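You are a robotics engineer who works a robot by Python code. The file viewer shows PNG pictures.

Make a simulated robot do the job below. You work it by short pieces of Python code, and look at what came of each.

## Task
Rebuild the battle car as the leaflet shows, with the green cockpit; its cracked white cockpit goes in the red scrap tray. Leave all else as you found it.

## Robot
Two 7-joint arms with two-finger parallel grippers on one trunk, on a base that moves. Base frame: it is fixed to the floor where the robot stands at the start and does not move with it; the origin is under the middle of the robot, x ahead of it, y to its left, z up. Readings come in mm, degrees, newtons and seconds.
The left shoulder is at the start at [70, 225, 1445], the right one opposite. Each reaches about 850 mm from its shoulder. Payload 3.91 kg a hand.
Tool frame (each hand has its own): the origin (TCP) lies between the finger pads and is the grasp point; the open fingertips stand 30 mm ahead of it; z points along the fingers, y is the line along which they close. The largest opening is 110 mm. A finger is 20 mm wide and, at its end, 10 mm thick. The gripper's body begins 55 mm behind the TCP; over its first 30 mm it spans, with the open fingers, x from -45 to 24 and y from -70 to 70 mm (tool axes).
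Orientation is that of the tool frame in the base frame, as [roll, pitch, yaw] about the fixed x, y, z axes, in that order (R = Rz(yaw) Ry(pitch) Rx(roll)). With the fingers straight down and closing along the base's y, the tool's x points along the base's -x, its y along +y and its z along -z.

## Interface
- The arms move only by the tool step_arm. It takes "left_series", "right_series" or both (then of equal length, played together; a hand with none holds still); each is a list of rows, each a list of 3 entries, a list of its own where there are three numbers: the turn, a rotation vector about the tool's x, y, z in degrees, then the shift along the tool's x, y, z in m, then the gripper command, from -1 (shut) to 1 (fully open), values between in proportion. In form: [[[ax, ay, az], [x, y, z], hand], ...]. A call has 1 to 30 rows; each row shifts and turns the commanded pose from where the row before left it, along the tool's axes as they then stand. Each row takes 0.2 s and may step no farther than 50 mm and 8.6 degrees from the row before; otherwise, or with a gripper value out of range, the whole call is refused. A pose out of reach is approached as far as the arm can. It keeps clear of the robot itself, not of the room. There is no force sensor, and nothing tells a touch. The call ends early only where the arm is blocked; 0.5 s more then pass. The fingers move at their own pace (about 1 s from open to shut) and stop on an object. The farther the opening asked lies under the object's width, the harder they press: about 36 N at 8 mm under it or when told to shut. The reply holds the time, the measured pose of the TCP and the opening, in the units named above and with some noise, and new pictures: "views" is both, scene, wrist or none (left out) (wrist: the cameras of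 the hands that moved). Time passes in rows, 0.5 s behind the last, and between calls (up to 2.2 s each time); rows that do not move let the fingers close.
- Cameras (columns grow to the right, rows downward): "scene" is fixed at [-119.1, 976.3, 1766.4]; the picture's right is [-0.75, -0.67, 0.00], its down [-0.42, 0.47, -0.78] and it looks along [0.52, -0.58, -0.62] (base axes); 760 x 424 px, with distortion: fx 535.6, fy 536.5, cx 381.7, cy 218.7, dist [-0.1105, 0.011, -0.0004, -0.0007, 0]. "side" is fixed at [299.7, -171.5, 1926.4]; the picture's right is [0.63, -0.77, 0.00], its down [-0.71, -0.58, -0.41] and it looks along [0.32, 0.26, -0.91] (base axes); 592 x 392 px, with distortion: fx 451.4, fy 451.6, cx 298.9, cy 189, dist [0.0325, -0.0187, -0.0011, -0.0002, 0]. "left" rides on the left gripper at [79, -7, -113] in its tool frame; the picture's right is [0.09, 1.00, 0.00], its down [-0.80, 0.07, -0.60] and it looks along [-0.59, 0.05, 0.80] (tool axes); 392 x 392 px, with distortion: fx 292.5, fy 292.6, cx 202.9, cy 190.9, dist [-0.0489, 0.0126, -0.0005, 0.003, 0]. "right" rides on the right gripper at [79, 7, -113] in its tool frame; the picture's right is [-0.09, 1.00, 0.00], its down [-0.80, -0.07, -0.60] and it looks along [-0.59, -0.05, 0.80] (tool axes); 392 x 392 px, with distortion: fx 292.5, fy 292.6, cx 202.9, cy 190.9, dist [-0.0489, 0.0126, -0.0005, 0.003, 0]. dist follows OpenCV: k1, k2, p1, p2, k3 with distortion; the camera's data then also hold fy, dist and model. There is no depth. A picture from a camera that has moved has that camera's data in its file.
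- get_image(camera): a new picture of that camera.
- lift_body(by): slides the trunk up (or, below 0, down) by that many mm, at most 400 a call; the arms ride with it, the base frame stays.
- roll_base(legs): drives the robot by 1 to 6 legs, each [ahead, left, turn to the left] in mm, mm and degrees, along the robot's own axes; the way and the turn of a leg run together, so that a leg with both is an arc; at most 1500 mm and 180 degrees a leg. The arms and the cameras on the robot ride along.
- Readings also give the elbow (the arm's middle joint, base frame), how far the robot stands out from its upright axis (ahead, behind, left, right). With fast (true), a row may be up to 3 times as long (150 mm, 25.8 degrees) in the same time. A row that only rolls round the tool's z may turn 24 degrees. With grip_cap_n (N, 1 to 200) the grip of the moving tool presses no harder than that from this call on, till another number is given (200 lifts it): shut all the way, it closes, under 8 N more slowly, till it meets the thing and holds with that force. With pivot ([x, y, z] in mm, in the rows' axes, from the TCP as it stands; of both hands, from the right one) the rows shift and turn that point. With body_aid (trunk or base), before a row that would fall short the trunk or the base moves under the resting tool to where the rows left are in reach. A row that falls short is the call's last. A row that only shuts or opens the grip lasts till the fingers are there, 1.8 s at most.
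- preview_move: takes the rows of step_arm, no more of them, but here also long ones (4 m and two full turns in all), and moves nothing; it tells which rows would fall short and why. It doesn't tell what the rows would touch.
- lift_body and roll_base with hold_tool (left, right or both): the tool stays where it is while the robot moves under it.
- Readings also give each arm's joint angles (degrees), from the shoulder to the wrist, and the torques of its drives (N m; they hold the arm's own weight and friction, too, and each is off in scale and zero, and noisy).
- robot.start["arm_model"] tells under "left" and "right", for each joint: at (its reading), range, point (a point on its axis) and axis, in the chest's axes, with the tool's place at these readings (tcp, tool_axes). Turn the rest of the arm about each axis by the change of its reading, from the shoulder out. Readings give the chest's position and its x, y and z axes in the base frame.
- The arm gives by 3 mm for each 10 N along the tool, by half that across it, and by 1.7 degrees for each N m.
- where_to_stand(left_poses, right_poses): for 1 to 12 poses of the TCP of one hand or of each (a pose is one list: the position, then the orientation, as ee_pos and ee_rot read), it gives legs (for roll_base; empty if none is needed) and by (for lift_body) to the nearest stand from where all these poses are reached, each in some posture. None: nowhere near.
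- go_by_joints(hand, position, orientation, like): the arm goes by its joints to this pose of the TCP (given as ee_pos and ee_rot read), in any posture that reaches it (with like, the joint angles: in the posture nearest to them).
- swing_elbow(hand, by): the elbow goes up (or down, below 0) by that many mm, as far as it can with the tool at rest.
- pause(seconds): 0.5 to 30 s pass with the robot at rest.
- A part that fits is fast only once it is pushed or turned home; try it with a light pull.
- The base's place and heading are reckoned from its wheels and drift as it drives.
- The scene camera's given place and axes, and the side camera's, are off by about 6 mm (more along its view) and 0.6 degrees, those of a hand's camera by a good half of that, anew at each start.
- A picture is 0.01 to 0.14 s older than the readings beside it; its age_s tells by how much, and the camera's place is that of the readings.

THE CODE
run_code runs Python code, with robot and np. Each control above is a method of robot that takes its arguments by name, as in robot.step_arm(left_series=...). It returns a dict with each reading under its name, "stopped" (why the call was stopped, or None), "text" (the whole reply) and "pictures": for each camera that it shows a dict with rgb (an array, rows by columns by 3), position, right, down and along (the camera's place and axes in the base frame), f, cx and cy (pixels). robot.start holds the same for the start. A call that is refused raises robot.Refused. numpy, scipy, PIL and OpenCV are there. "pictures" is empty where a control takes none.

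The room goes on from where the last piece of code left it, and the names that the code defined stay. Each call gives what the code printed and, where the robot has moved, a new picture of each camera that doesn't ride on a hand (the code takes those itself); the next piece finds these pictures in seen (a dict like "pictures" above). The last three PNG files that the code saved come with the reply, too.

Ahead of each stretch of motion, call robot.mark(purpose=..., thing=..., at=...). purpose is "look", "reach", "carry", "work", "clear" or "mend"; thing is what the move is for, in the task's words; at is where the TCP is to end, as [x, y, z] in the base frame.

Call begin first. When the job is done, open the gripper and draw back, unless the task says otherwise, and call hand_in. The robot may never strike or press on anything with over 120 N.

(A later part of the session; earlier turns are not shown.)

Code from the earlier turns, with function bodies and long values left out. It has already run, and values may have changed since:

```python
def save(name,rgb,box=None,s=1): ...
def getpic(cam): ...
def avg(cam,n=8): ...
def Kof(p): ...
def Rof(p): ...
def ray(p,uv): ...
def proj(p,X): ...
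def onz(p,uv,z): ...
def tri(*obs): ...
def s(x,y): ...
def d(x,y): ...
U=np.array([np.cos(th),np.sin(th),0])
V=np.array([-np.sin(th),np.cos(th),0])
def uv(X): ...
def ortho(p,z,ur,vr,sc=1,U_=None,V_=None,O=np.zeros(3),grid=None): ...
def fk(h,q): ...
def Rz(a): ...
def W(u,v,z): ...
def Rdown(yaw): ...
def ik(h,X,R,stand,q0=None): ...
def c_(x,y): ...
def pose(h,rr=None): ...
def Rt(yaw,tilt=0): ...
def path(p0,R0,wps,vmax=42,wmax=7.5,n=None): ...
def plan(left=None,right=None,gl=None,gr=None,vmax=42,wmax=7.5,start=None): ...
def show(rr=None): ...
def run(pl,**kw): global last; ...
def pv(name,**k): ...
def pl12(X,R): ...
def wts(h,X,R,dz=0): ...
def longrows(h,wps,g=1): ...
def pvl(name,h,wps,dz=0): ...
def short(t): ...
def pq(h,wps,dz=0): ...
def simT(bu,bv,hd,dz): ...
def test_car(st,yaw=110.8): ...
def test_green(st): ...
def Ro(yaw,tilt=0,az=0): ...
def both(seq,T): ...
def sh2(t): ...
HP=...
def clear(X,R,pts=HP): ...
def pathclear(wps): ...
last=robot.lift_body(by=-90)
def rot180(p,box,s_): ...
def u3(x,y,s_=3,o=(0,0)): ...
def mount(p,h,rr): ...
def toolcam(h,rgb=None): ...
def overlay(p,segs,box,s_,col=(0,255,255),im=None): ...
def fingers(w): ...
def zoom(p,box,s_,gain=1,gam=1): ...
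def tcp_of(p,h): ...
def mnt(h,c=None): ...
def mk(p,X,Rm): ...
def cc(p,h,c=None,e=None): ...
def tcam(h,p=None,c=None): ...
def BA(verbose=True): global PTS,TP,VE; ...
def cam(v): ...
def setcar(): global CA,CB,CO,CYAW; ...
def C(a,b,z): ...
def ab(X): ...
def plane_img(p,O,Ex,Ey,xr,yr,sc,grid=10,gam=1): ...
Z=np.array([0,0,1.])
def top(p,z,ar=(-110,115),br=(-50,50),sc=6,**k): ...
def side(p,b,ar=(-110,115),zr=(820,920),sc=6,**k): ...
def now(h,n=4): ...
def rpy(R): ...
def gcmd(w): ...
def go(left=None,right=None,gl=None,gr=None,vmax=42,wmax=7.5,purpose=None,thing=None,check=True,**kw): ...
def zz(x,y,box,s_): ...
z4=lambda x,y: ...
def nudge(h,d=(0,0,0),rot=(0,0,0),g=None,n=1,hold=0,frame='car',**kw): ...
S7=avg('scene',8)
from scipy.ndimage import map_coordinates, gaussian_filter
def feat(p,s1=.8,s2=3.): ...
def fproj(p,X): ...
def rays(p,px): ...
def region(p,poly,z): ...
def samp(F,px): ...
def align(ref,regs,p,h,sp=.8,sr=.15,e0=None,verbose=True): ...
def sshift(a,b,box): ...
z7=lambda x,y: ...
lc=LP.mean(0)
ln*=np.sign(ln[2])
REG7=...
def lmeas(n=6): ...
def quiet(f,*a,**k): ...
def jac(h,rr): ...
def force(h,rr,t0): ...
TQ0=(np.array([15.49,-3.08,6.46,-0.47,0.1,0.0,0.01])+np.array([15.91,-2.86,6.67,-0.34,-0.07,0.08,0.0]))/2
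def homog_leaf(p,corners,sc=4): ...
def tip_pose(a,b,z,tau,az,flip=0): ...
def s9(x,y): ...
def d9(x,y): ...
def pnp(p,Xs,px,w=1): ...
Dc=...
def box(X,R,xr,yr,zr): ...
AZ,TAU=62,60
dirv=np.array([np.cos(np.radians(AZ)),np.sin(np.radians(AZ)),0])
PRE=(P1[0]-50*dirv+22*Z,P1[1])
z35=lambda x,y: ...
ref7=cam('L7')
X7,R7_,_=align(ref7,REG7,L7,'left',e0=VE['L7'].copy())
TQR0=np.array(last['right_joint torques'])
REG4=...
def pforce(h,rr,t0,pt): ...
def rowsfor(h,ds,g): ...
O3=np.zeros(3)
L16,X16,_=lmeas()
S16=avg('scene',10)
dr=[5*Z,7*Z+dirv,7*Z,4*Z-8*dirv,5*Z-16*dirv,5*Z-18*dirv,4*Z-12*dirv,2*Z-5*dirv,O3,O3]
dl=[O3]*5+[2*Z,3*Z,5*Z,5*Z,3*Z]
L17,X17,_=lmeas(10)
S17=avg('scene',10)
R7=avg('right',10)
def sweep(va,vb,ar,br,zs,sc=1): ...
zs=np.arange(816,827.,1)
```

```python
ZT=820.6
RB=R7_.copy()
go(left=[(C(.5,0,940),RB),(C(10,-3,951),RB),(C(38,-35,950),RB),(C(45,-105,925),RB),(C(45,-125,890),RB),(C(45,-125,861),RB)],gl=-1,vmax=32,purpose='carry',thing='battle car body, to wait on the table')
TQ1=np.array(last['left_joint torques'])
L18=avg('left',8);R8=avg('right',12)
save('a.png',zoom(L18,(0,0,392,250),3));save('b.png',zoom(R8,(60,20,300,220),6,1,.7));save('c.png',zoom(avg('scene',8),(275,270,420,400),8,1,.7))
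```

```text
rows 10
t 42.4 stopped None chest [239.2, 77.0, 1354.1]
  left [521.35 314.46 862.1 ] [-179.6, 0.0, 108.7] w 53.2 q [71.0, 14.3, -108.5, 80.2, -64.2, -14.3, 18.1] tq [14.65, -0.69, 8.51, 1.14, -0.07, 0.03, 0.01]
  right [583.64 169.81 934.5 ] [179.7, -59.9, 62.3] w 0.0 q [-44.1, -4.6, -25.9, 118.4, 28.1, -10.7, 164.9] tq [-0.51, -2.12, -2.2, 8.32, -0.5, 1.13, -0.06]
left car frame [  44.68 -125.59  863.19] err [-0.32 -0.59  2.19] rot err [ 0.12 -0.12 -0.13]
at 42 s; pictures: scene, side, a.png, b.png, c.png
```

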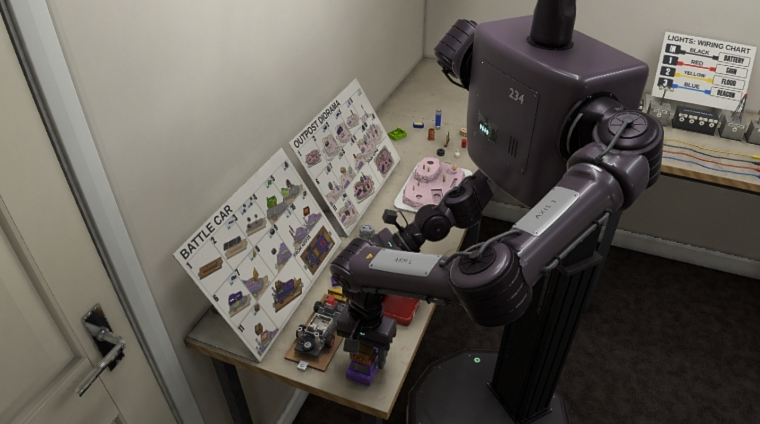

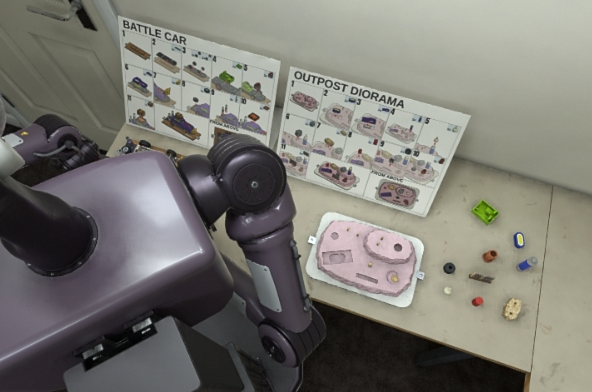

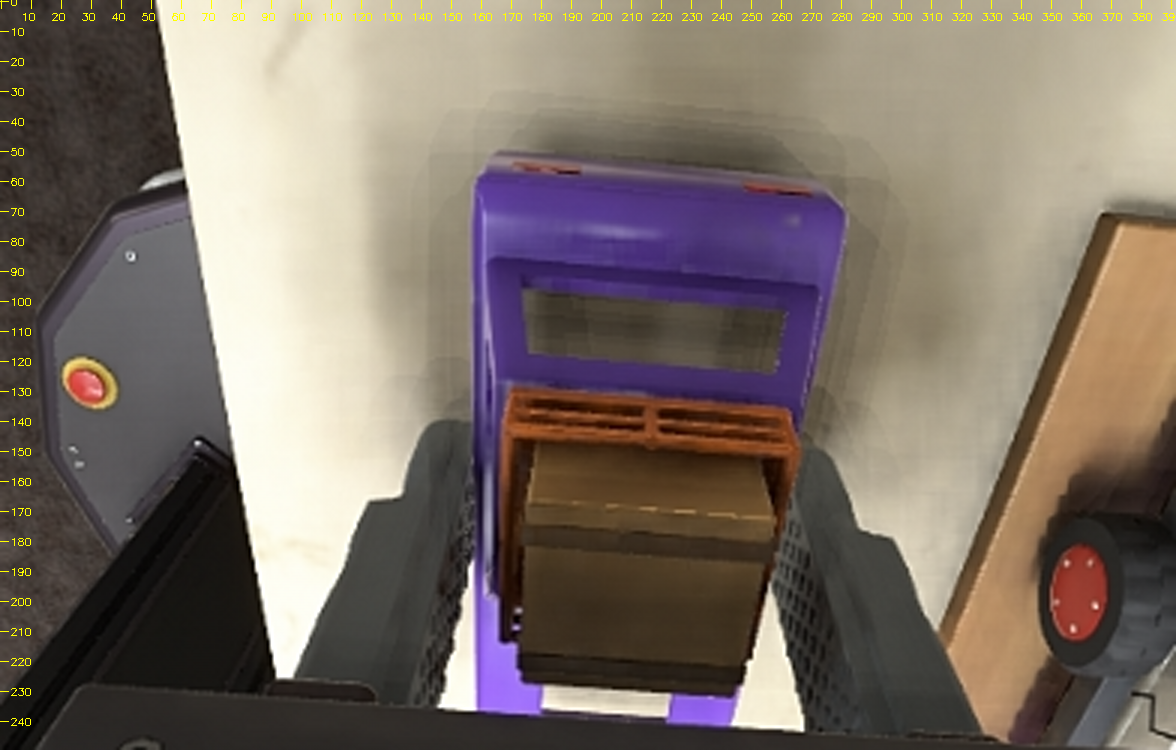

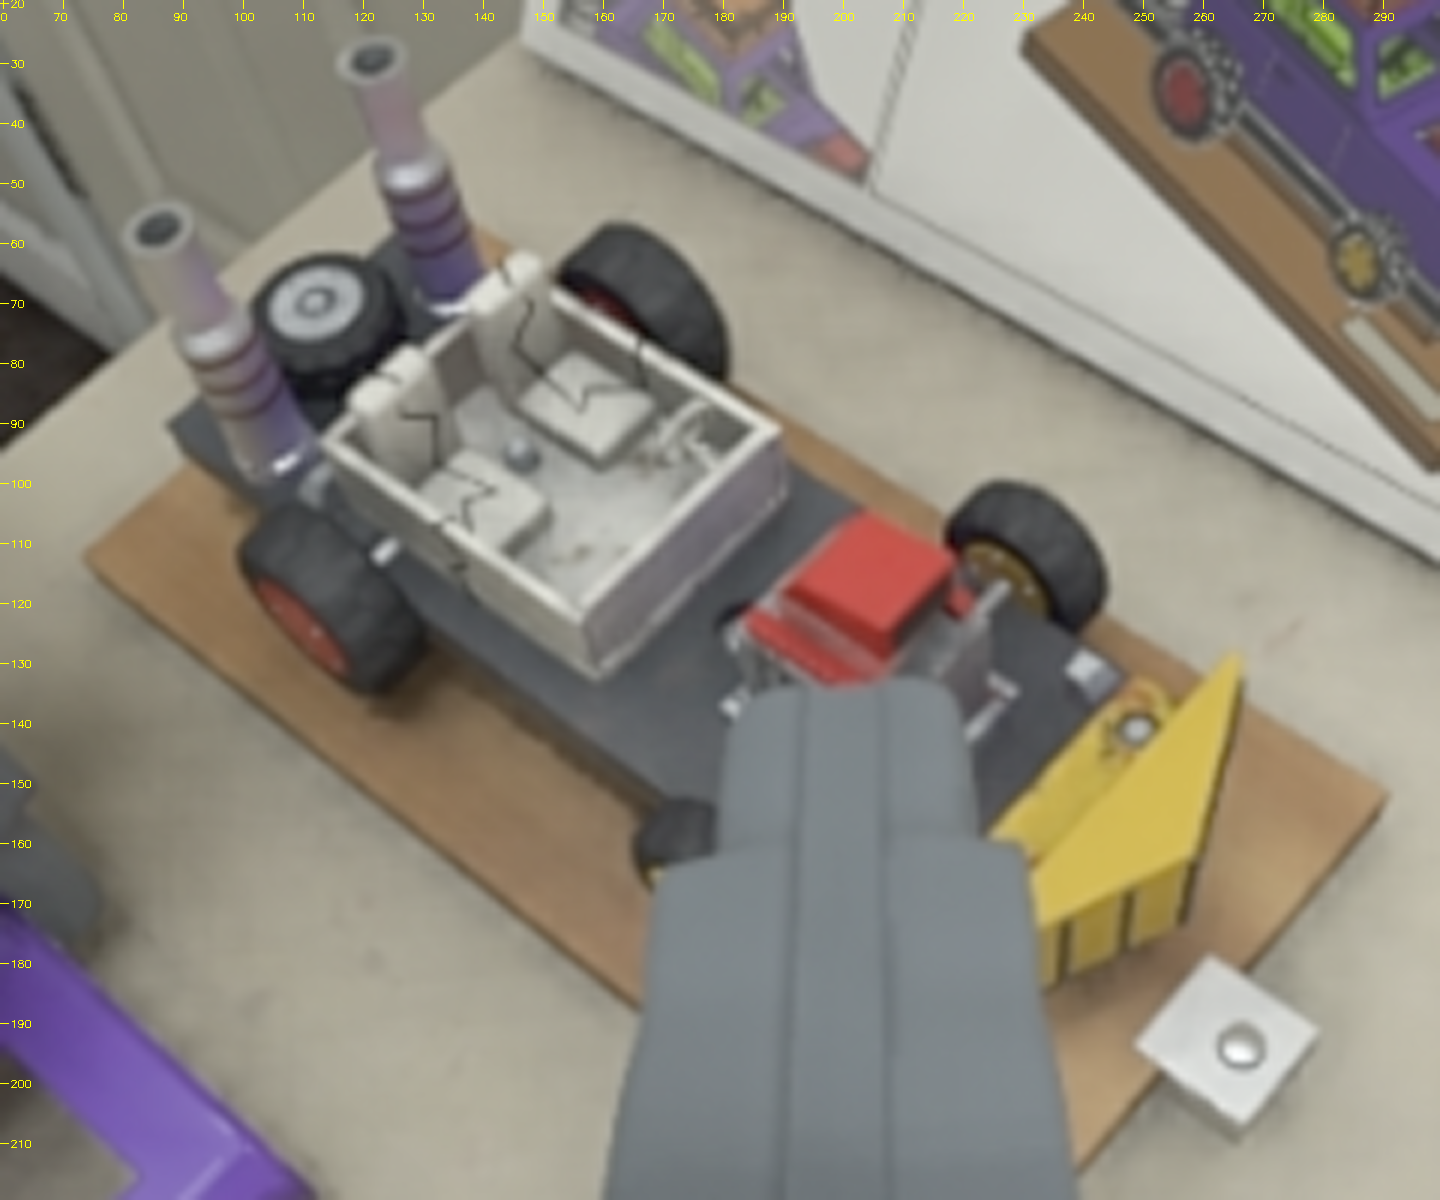

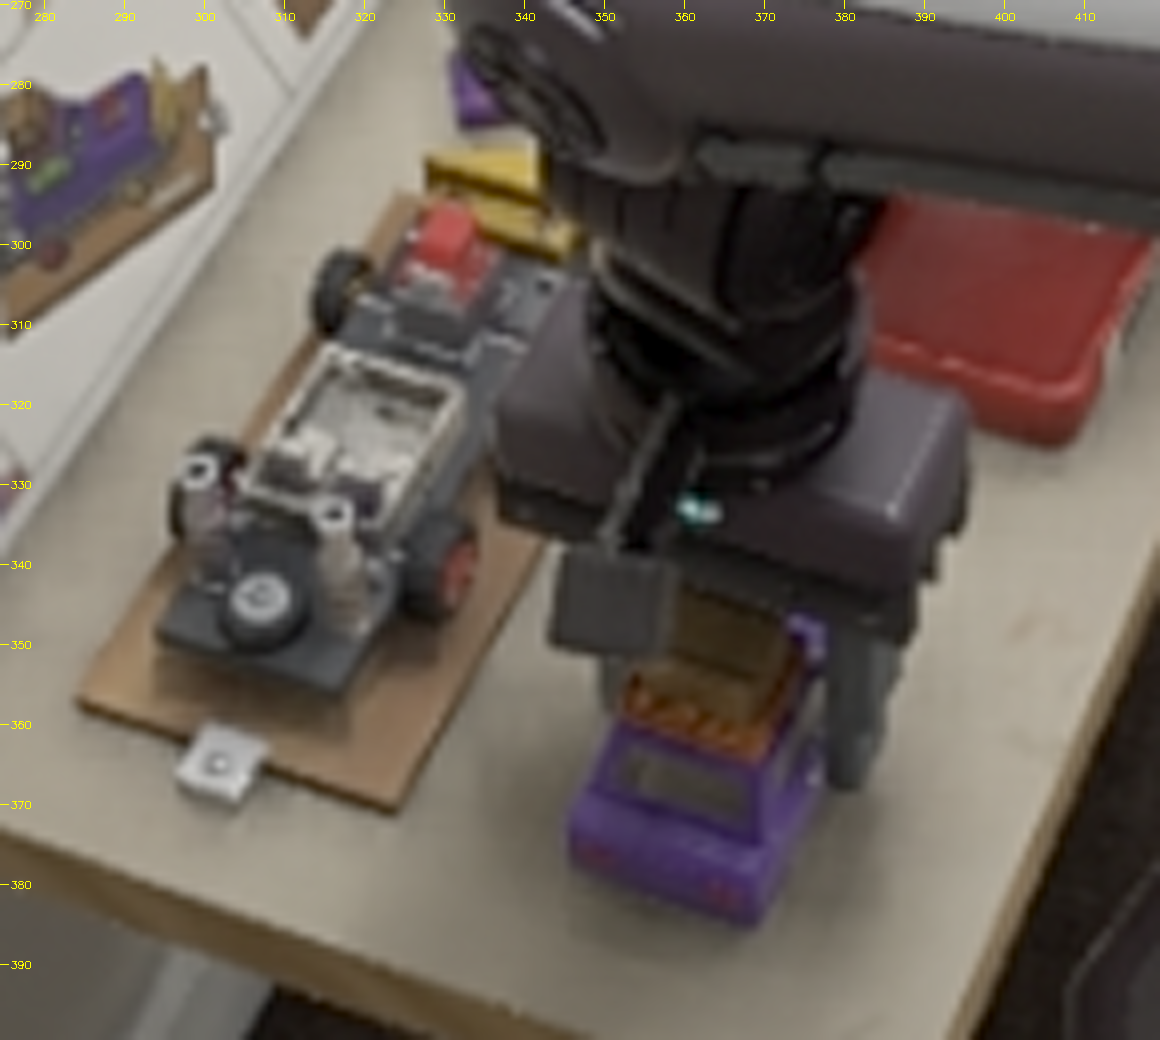

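```python
robot.mark(purpose='carry',thing='battle car body, to wait on the table',at=C(45,-125,855.5).tolist())
quiet(run,{'left_series':rowsfor('left',[-3.5*Z,-3*Z,-1.7*Z],-1)})
XB,RB_=now('left',1);f_=force('left',last,TQ1);print(ab(XB),ab(np.array(last['left_ee_pos'])),f_)
L19=avg('left',8);save('a.png',zoom(L19,(0,0,392,250),3))
# cockpit geometry from the right camera
X8r,R8r,e8=align(cam('R4'),REG4[:2],R8,'right');c8=cc(R8,'right',None,e8)
save('b.png',np.vstack([top(c8,z_,(-30,70),(-35,35),8) for z_ in (850.5,865)]))
```

```text
[  44.72 -124.83  855.96] [  44.9  -125.26  855.4 ] [-1.34 -1.34 -2.41 -0.41  0.06 -0.  ]
align: e [-0.93 -0.99  0.51 -0.02  0.03  0.04] ncc 0.983 n 8469 sd [0.2  0.21 0.25 0.07 0.09 0.05] TCP [-96.12 -56.77 934.39] [179.8  -59.97  62.23]
at 43 s; pictures: scene, side, a.png, b.png
```

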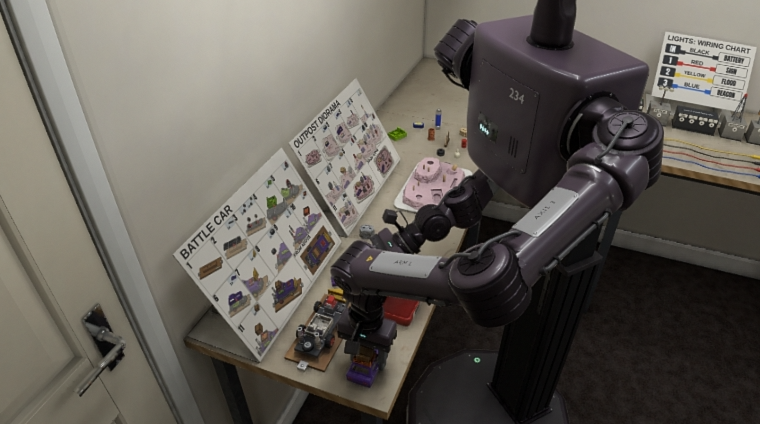

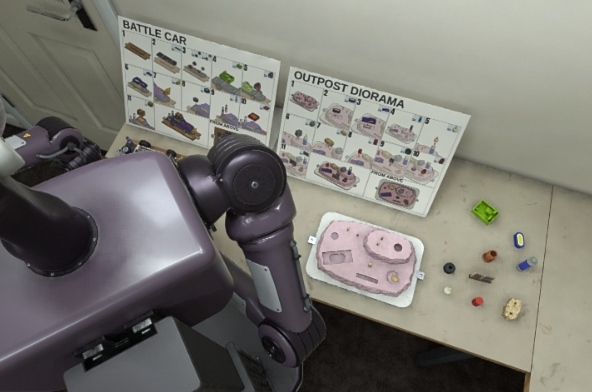

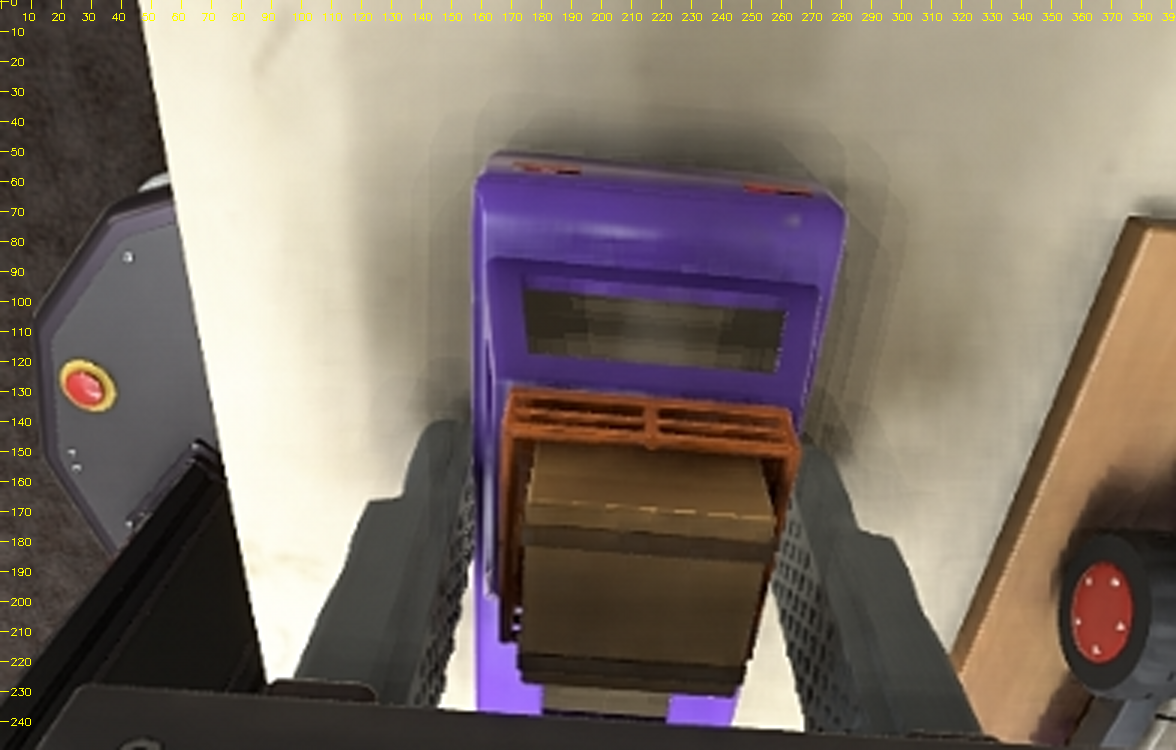

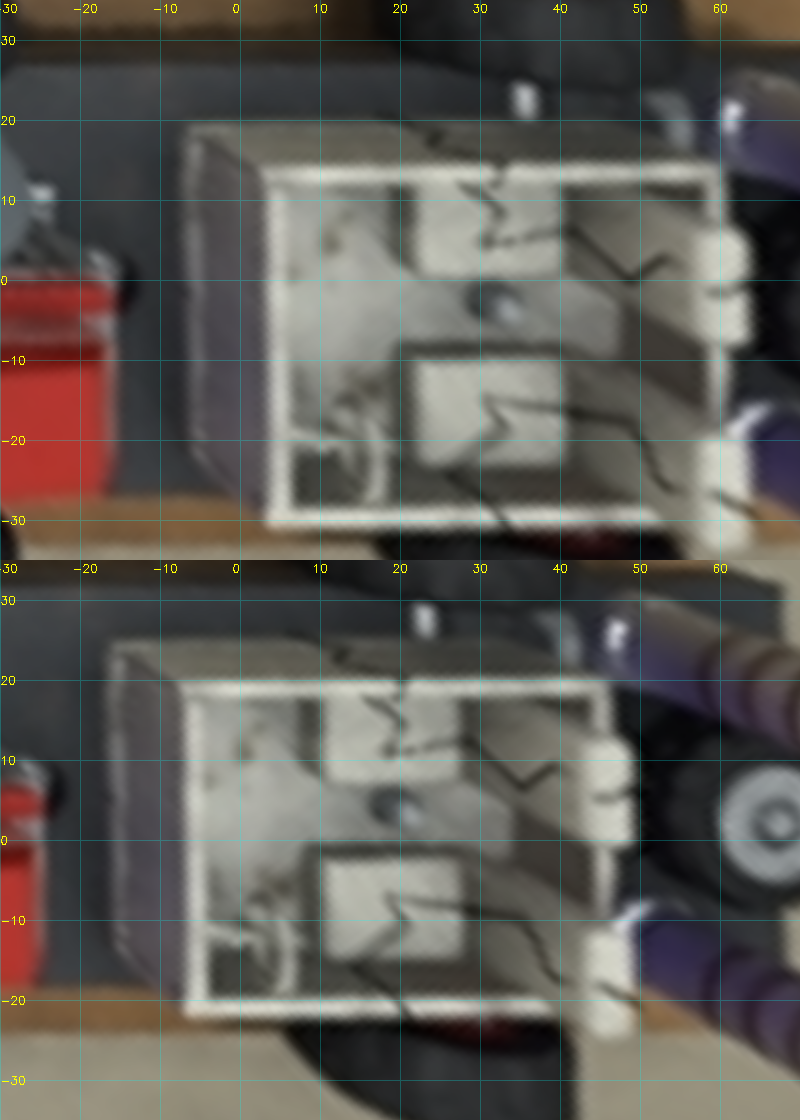

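```python
robot.mark(purpose='clear',thing='battle car body',at=C(45,-125,930).tolist())
quiet(nudge,'left',g=gcmd(68))
L20=avg('left',8);XB2,RB2=now('left',1)
P1=tip_pose(-45,0,885.4,TAU,AZ)
go(left=[(C(45,-125,905),RB),(C(42,-115,935),RB),(C(20,-25,938),RB),(C(15,0,920),Rt(CYAW))],right=[(P1[0]-12*dirv+12*Z,P1[1]),(P1[0]+3*Z,P1[1])],gl=gcmd(60),gr=-1,vmax=34,purpose='reach',thing='cracked white cockpit')
TQR0=np.array(last['right_joint torques'])
L21=avg('left',12);X21,R21,e21=align(ref7,REG7,L21,'left');c21=cc(L21,'left',None,e21)
save('a.png',zoom(L21,(100,0,320,240),5));save('b.png',top(c21,865,(-30,70),(-35,35),10))
save('c.png',zoom(L20,(0,0,392,250),3))
```

```text
rows 9
t 47.1 stopped None chest [239.5, 76.9, 1354.6]
  left [644.72 279.36 918.1 ] [179.7, -0.2, 108.4] w 60.2 q [75.6, -8.8, -105.2, 52.9, -71.0, -4.1, 15.0] tq [15.82, -1.07, 7.13, 0.09, 0.1, -0.06, 0.05]
  right [624.45 203.2  911.8 ] [179.7, -59.9, 62.2] w 0.0 q [-34.0, -6.8, -21.0, 110.0, 25.0, -13.7, 167.1] tq [0.94, -2.77, -1.94, 8.65, -0.42, 1.13, -0.06]
left car frame [ 14.87   0.61 918.48] err [-0.13  0.61 -1.52] rot err [ 0.26 -0.21 -0.09]
right car frame [-61.34 -16.5  911.05] err [-1.72 -1.11 -0.58] rot err [-0.07 -0.07  0.04]
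align: e [ 0.39 -0.04  1.24 -0.66  0.74 -0.41] ncc 0.822 n 6018 sd [0.14 0.16 0.06 0.07 0.06 0.04] TCP [ 14.7    0.97 919.72] [-179.37    0.21  107.99]
at 47 s; pictures: scene, side, a.png, b.png, c.png
```

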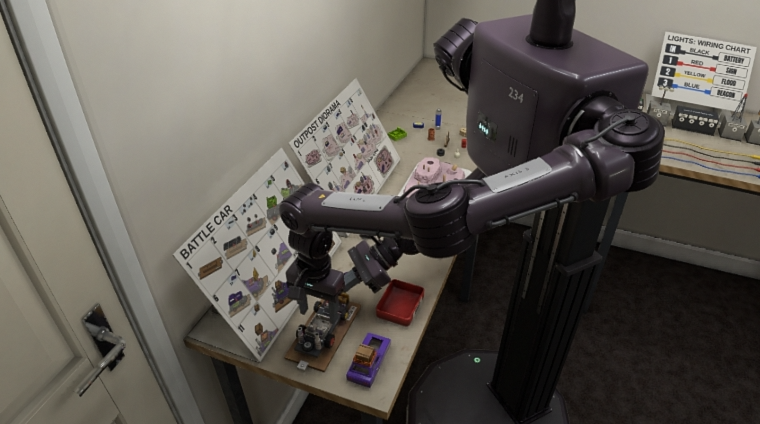

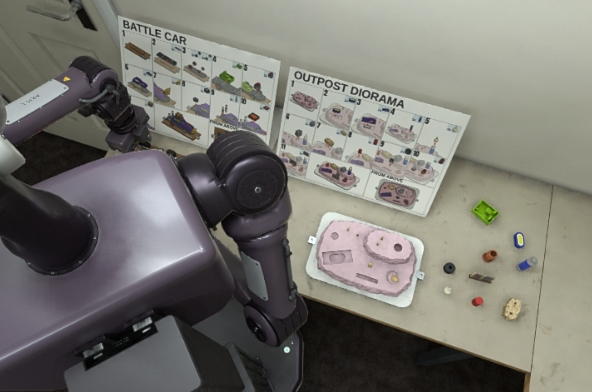

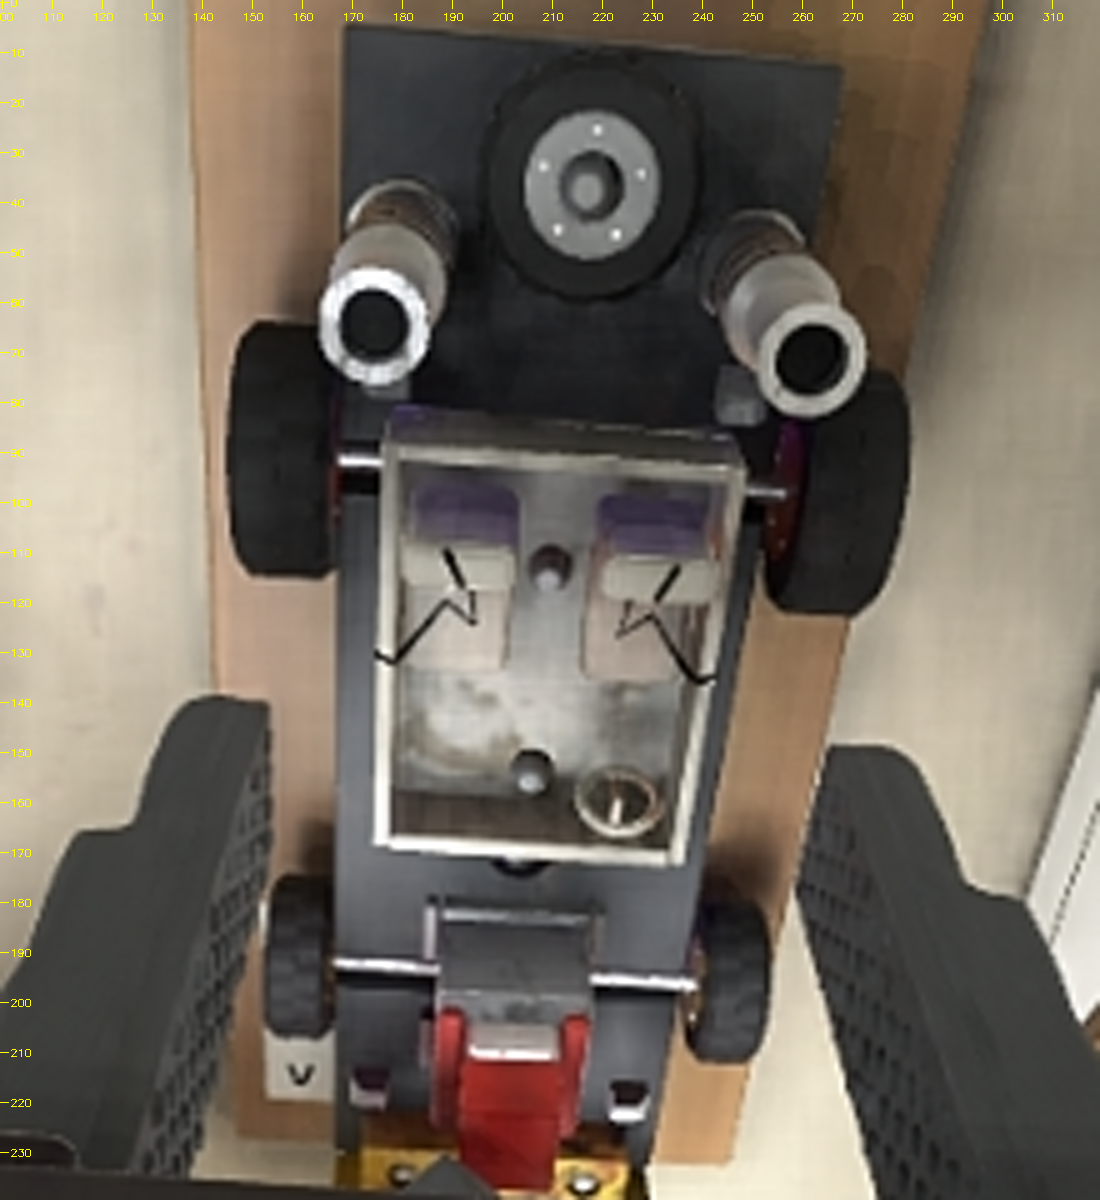

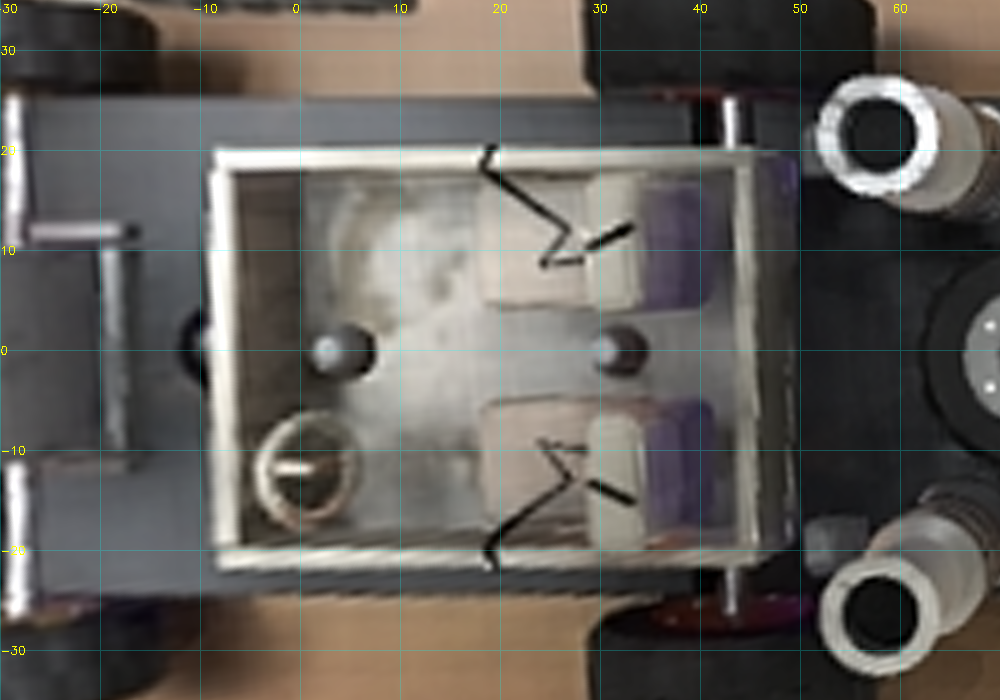

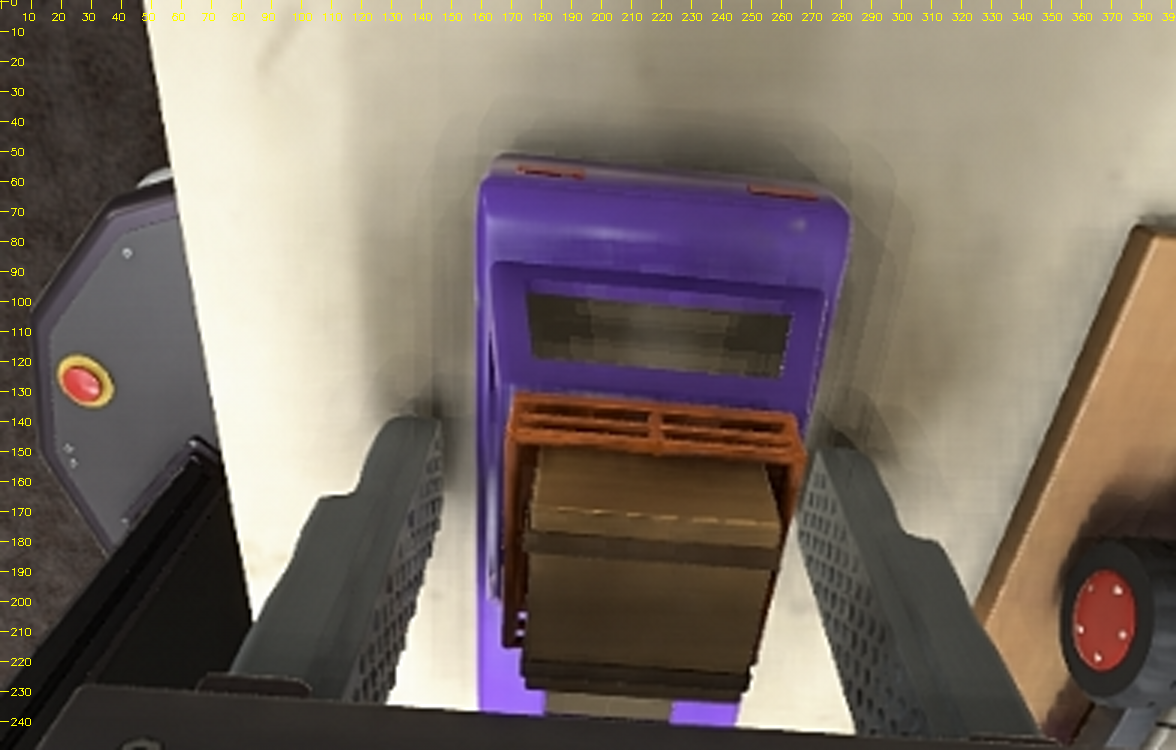

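```python
XL,RL=now('left',1)
dL=C(15,0,884)-XL
pl=plan(left=[(C(15,0,884),Rt(CYAW))],gl=gcmd(52),vmax=14,start={'left':(XL,RL)})
n=len(pl['left_series']);print(n)
pl['right_series']=rowsfor('right',[(-15*Z+1.2*CA+.8*CB)/n]*n,-1)
robot.mark(purpose='reach',thing='cracked white cockpit',at=C(15,0,884).tolist())
run(pl);print('right force',pforce('right',last,TQR0,[-9.5,0,30])[0],ab(now('left',1)[0]))
TQ2=np.array(last['left_joint torques'])
L22=avg('left',12);X22,R22,e22=align(ref7,REG7,L22,'left')
save('a.png',zoom(L22,(100,0,320,240),5));save('b.png',top(cc(L22,'left'),865,(-30,70),(-35,35),10))
```

```text
5
t 49.2 stopped None chest [237.3, 73.9, 1354.5]
  left [642.9  278.23 883.9 ] [-179.7, 0.1, 108.2] w 51.9 q [71.8, -12.1, -108.0, 44.6, -67.9, -2.8, 10.9] tq [15.63, -2.53, 6.05, -0.67, -0.02, -0.01, 0.0]
  right [624.85 205.08 908.1 ] [-179.4, -61.6, 61.5] w 0.0 q [-33.1, -6.3, -21.0, 108.0, 24.6, -11.3, 168.9] tq [-3.66, -1.75, -0.05, -1.02, 0.54, -3.67, 0.0]
right force [  6.05   4.4  -23.93] [ 14.83  -2.45 884.51]
align: e [ 1.29  1.51  1.53 -1.02  0.78 -0.56] ncc 0.929 n 6018 sd [0.09 0.11 0.05 0.05 0.04 0.04] TCP [ 15.85  -0.75 886.04] [-178.56    0.77  107.71]
at 49 s; pictures: scene, side, a.png, b.png
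```

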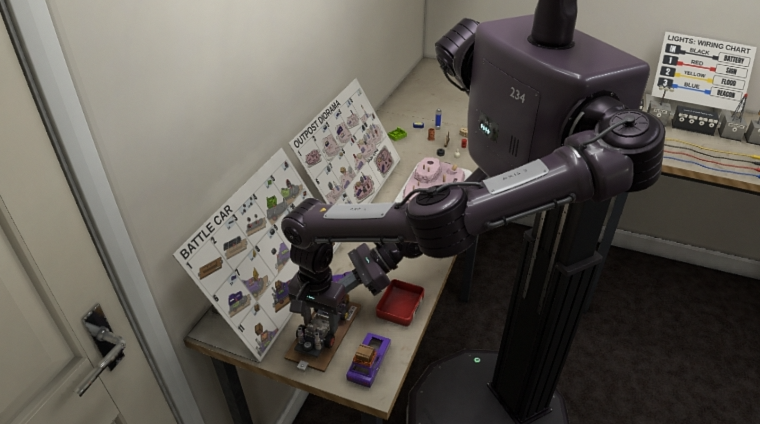

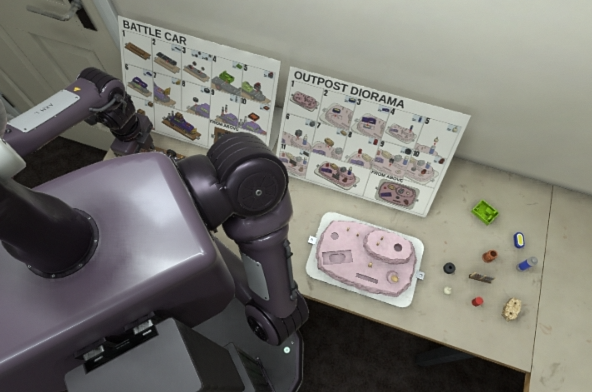

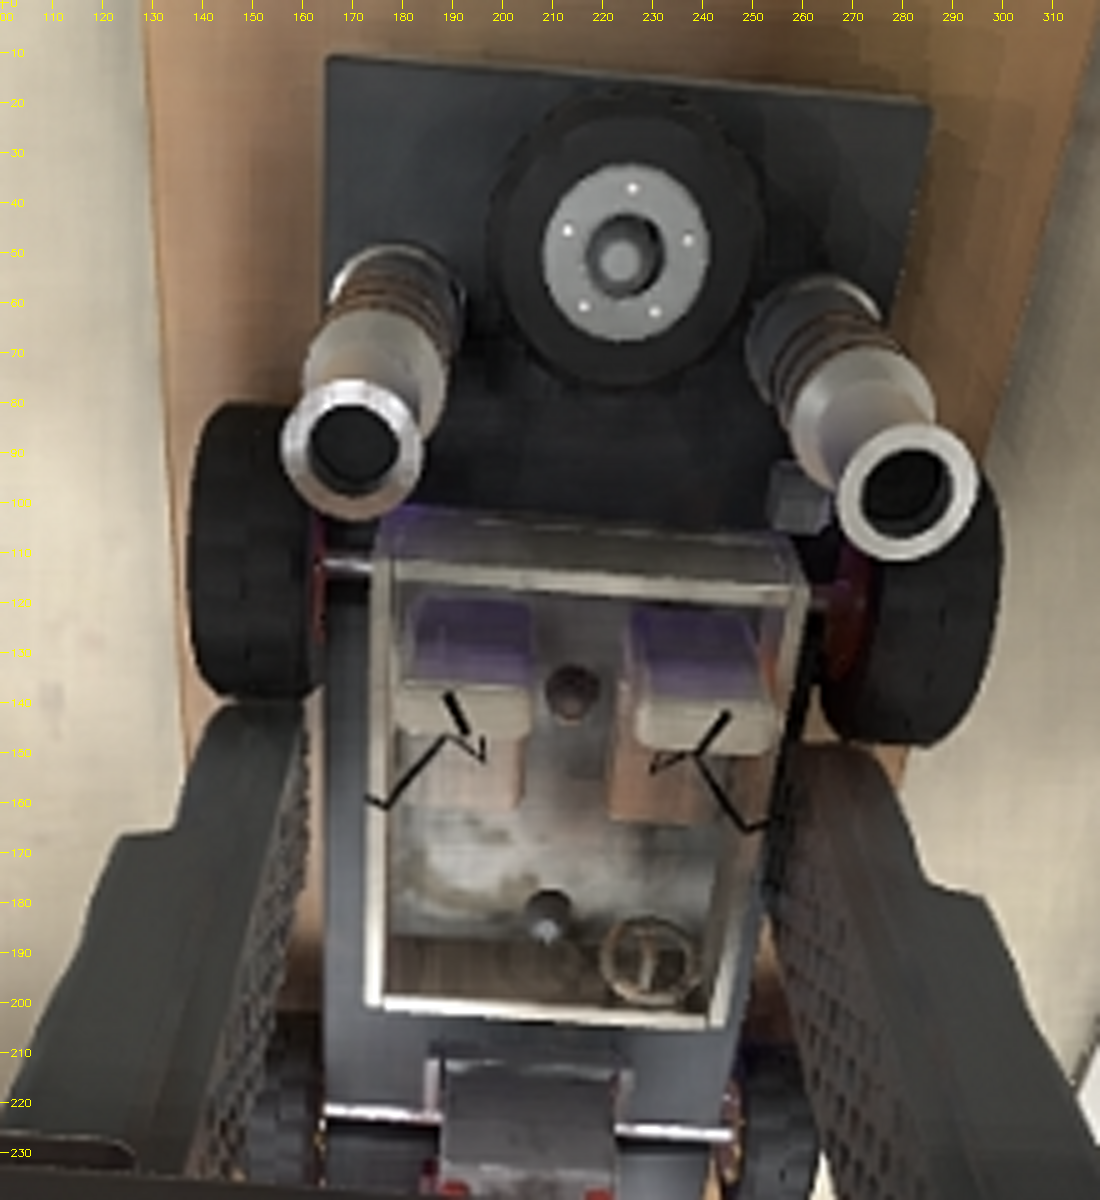

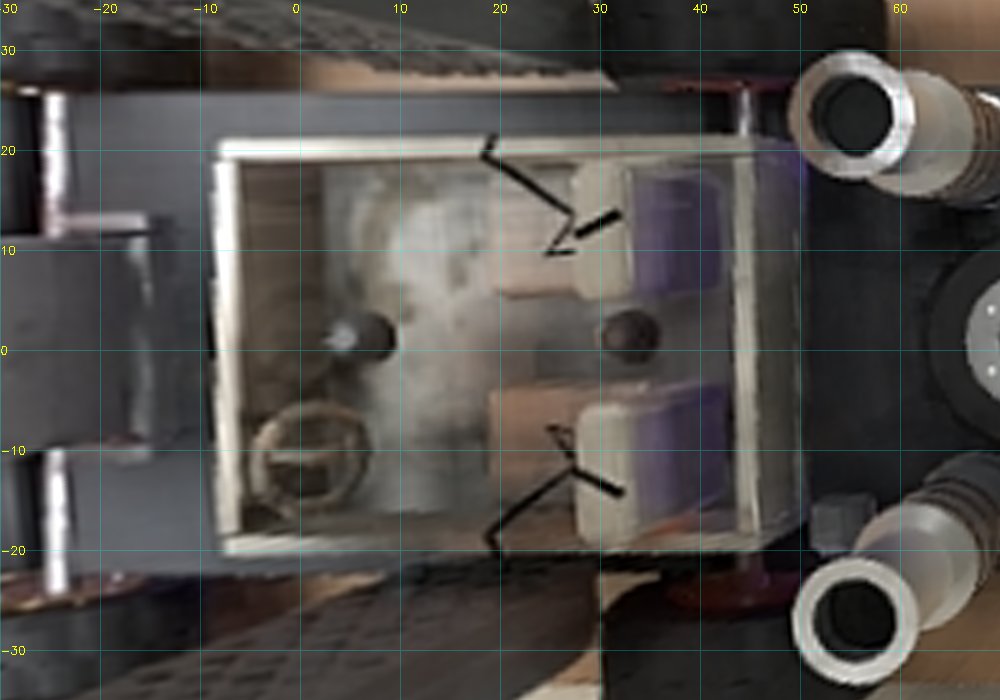

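```python
robot.mark(purpose='work',thing='cracked white cockpit, pulled off its pegs',at=C(15,0,896).tolist())
quiet(run,{'left_series':rowsfor('left',[1.6*CB-.5*Z],gcmd(48))+[[[0,0,0],[0,0,0],-1.]]},grip_cap_n=24)
print(last['left_width'],ab(now('left',1)[0]),force('left',last,TQ2))
L23=avg('left',12);S23=avg('scene',8)
if 38<last['left_width']<44:
    quiet(run,{'left_series':rowsfor('left',[2*Z]*6,-1)})
    print(last['left_width'],ab(now('left',1)[0]),force('left',last,TQ2))
    L24=avg('left',12);print('deck shift px',sshift(S7,avg('scene',8),(297,338,321,352)))
    save('a.png',np.hstack([zoom(L23,(130,0,310,240),4),zoom(L24,(130,0,310,240),4)]))
```

```text
41.6 [ 14.37  -0.45 883.72] [-0.12 -1.54  0.71 -0.21 -0.05 -0.  ]
41.6 [ 15.24  -1.04 895.34] [-0.12 -2.55  3.26 -0.61  0.    0.04]
deck shift px [-0.24  0.05]
at 52 s; pictures: scene, side, a.png
```

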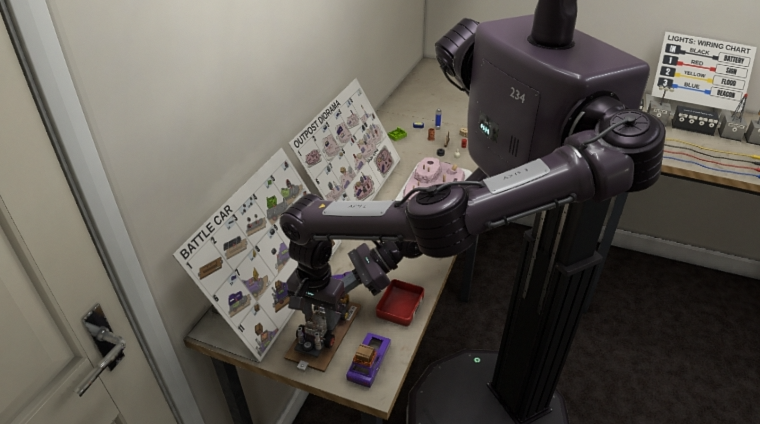

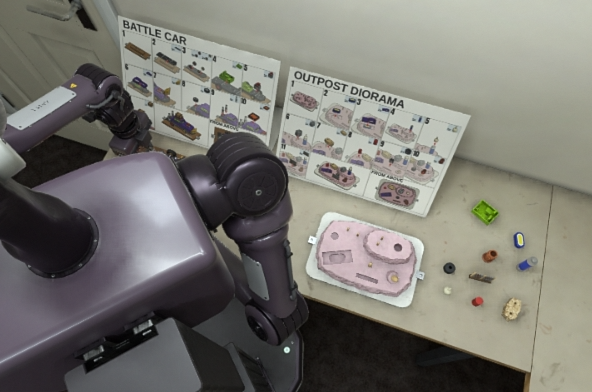

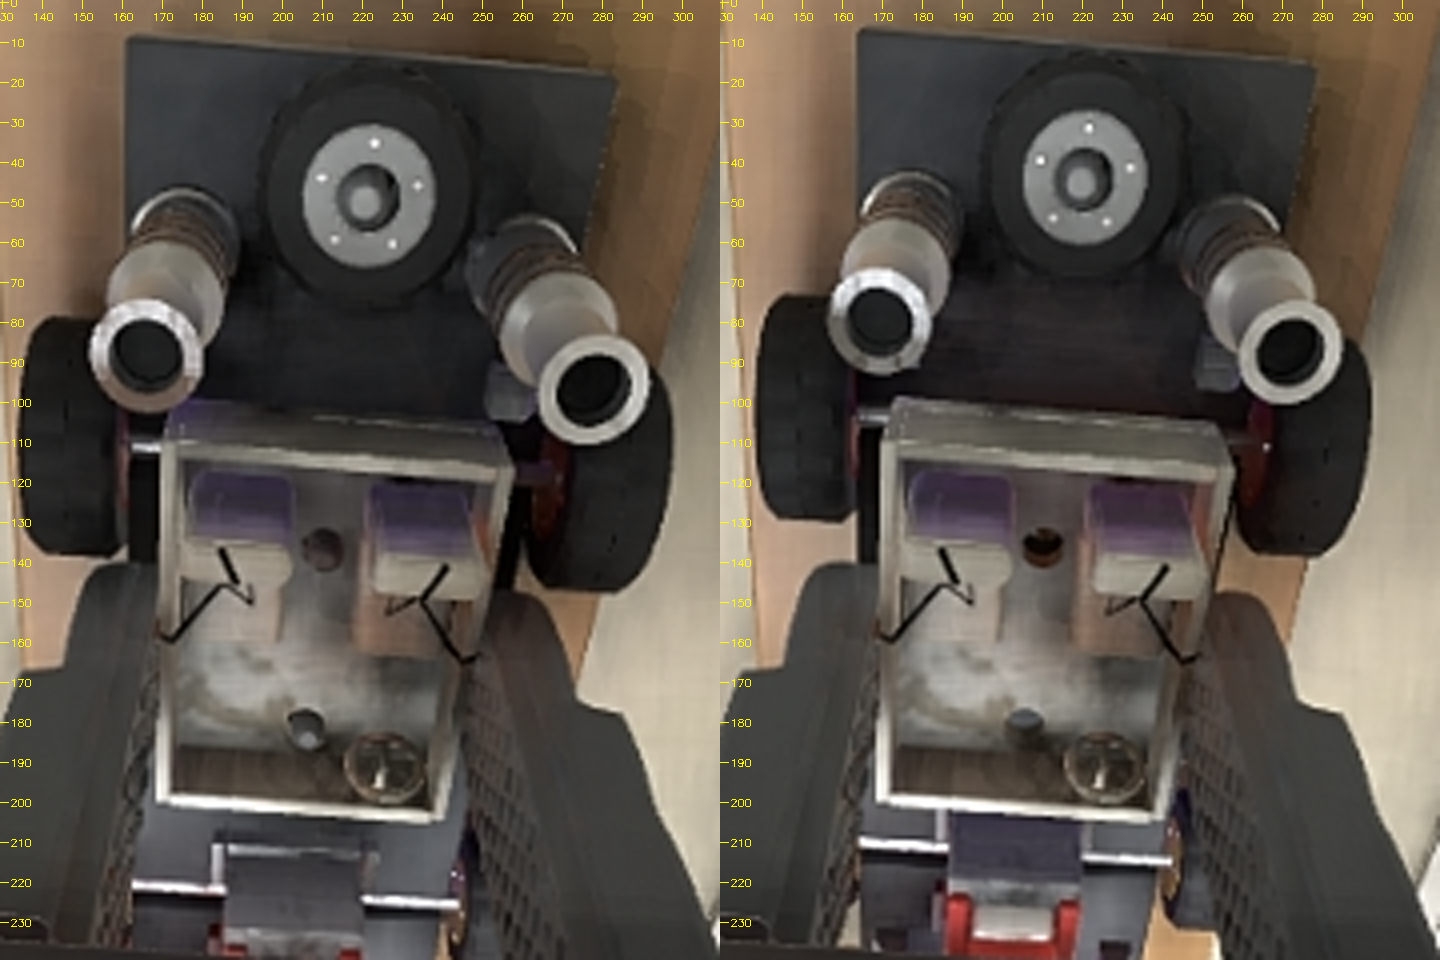

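```python
Dx=mk(avg('side',10),Dc['position'],Rof(Dc))
save('a.png',ortho(Dx,835,(705,805),(-660,-555),8,grid=10))
def clear(X,R,pts=HP):
    Q=X+pts@R.T;v=Q@V;z=Q[:,2]
    dn=(Q-lc)@ln*(-1 if ln@U>0 else 1)-np.clip((-v)/470,0,1)*7
    return np.max([dn,-475-v,z-1085],0).min()
GC=W(753.5,-608.7,0);GY=260
Ga=(GC+925*Z,Rt(GY));Gd=(GC+853.6*Z,Rt(GY))
XR,RR=now('right',1)
out=[(XR+18*Z,RR),(PRE[0],PRE[1]),(W(630,90,950),Ro(90,25,60)),(W(680,-20,970),Rt(105)),(W(690,-120,980),Rt(100)),(W(685,-270,980),Rt(95)),(W(678,-420,965),Rt(88)),(W(712,-545,945),Ro(100,12,-28)),(W(745,-600,930),Ro(175,12,-28)),Ga]
print([round(pathclear(out[i:i+2])) for i in range(len(out)-1)])
back=[Gd,Ga]+out[-2:2:-1]+[(C(-120,0,955),Rt(CYAW)),(C(15,0,945),Rt(CYAW))]
print(robot.preview_move(**longrows('right',out+back))['text'])
```

```text
[91, 95, 58, 49, 46, 38, 15, 31, 39]
right hand would fall short: row 19, 20 (row 19: the arm would meet the other arm; short by 12.0 mm and 0.0 degrees; the last pose is in reach with the trunk moved by -350.0 mm; with body_aid the robot looks for a place from which the rows are in reach)
at 52 s; pictures: scene, side, a.png
```

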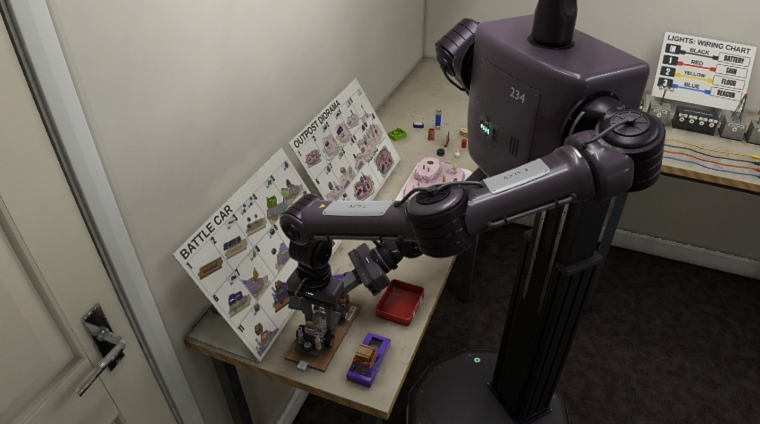

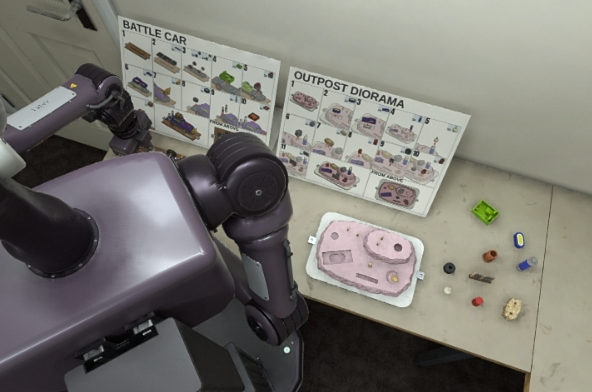

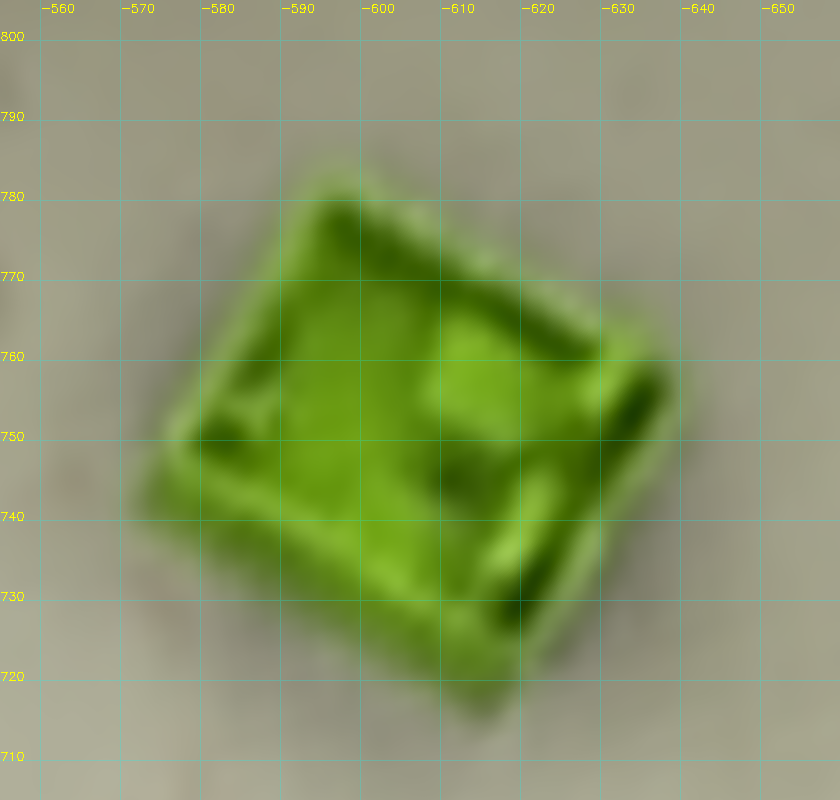

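```python
GY=261.5;GC=W(753,-608,0);gx=Rdown(GY)[:,0]
Ga=(GC-4.5*gx+925*Z,Rt(GY))
mid=[(W(685,-270,980),Rt(95)),(W(675,-420,970),Rt(88)),(W(672,-500,960),Ro(90,5,-28)),(W(708,-560,945),Ro(105,12,-28)),(W(745,-598,930),Ro(175,12,-28)),Ga]
print([round(pathclear(mid[i:i+2])) for i in range(len(mid)-1)])
XR,RR=now('right',1);XL,RL=now('left',1)
pl=plan(right=[(XR+20*Z,RR),(PRE[0]+5*Z,PRE[1]),(W(630,90,955),Ro(90,25,60)),(W(680,-20,970),Rt(105)),(W(690,-120,980),Rt(100)),mid[0]],gr=-1,start={'right':(XR,RR)})
n=len(pl['right_series']);print(n)
for i,row in enumerate(pl['right_series']): row[2]=-1. if i<5 else gcmd(70)
TRAY=C(-128,-128,0)
lp=plan(left=[(C(15,-1,925),Rt(CYAW)),(C(-30,-55,935),Rt(CYAW)),(TRAY+915*Z,Rt(CYAW))],gl=-1,vmax=35,start={'left':(XL,RL)})['left_series']
pl['left_series']=[[[0,0,0],[0,0,0],-1.]]*(n-len(lp))+lp;print(len(lp))
t=robot.preview_move(**pl)['text'];print(t)
if 'every row' in t:
    robot.mark(purpose='carry',thing='cracked white cockpit, to the red scrap tray',at=(TRAY+915*Z).tolist())
    run(pl);L25=avg('left',10)
    save('a.png',zoom(L25,(0,0,392,250),3));save('b.png',top(cc(L25,'left'),843,(-200,-50),(70,190),6))
    R9=avg('right',10);save('c.png',zoom(R9,(0,0,392,250),3))
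```

```text
[43, 38, 29, 34, 36]
20
9
every row is in reach
t 56.9 stopped None chest [240.3, 75.5, 1354.0]
  left [513.31 139.83 916.1 ] [179.9, -0.1, 108.8] w 41.6 q [74.9, -4.1, -110.5, 93.3, -71.5, -16.3, 49.9] tq [12.09, -1.05, 8.93, 1.3, -0.02, 0.1, -0.01]
  right [ 687.16 -268.73  978.  ] [-179.2, 1.4, 95.1] w 70.7 q [-29.3, -2.1, 50.7, 126.0, 52.7, -115.2, 53.8] tq [-0.96, 5.18, 2.31, 7.64, 0.07, 0.1, -0.05]
at 57 s; pictures: scene, side, a.png, b.png, c.png
```

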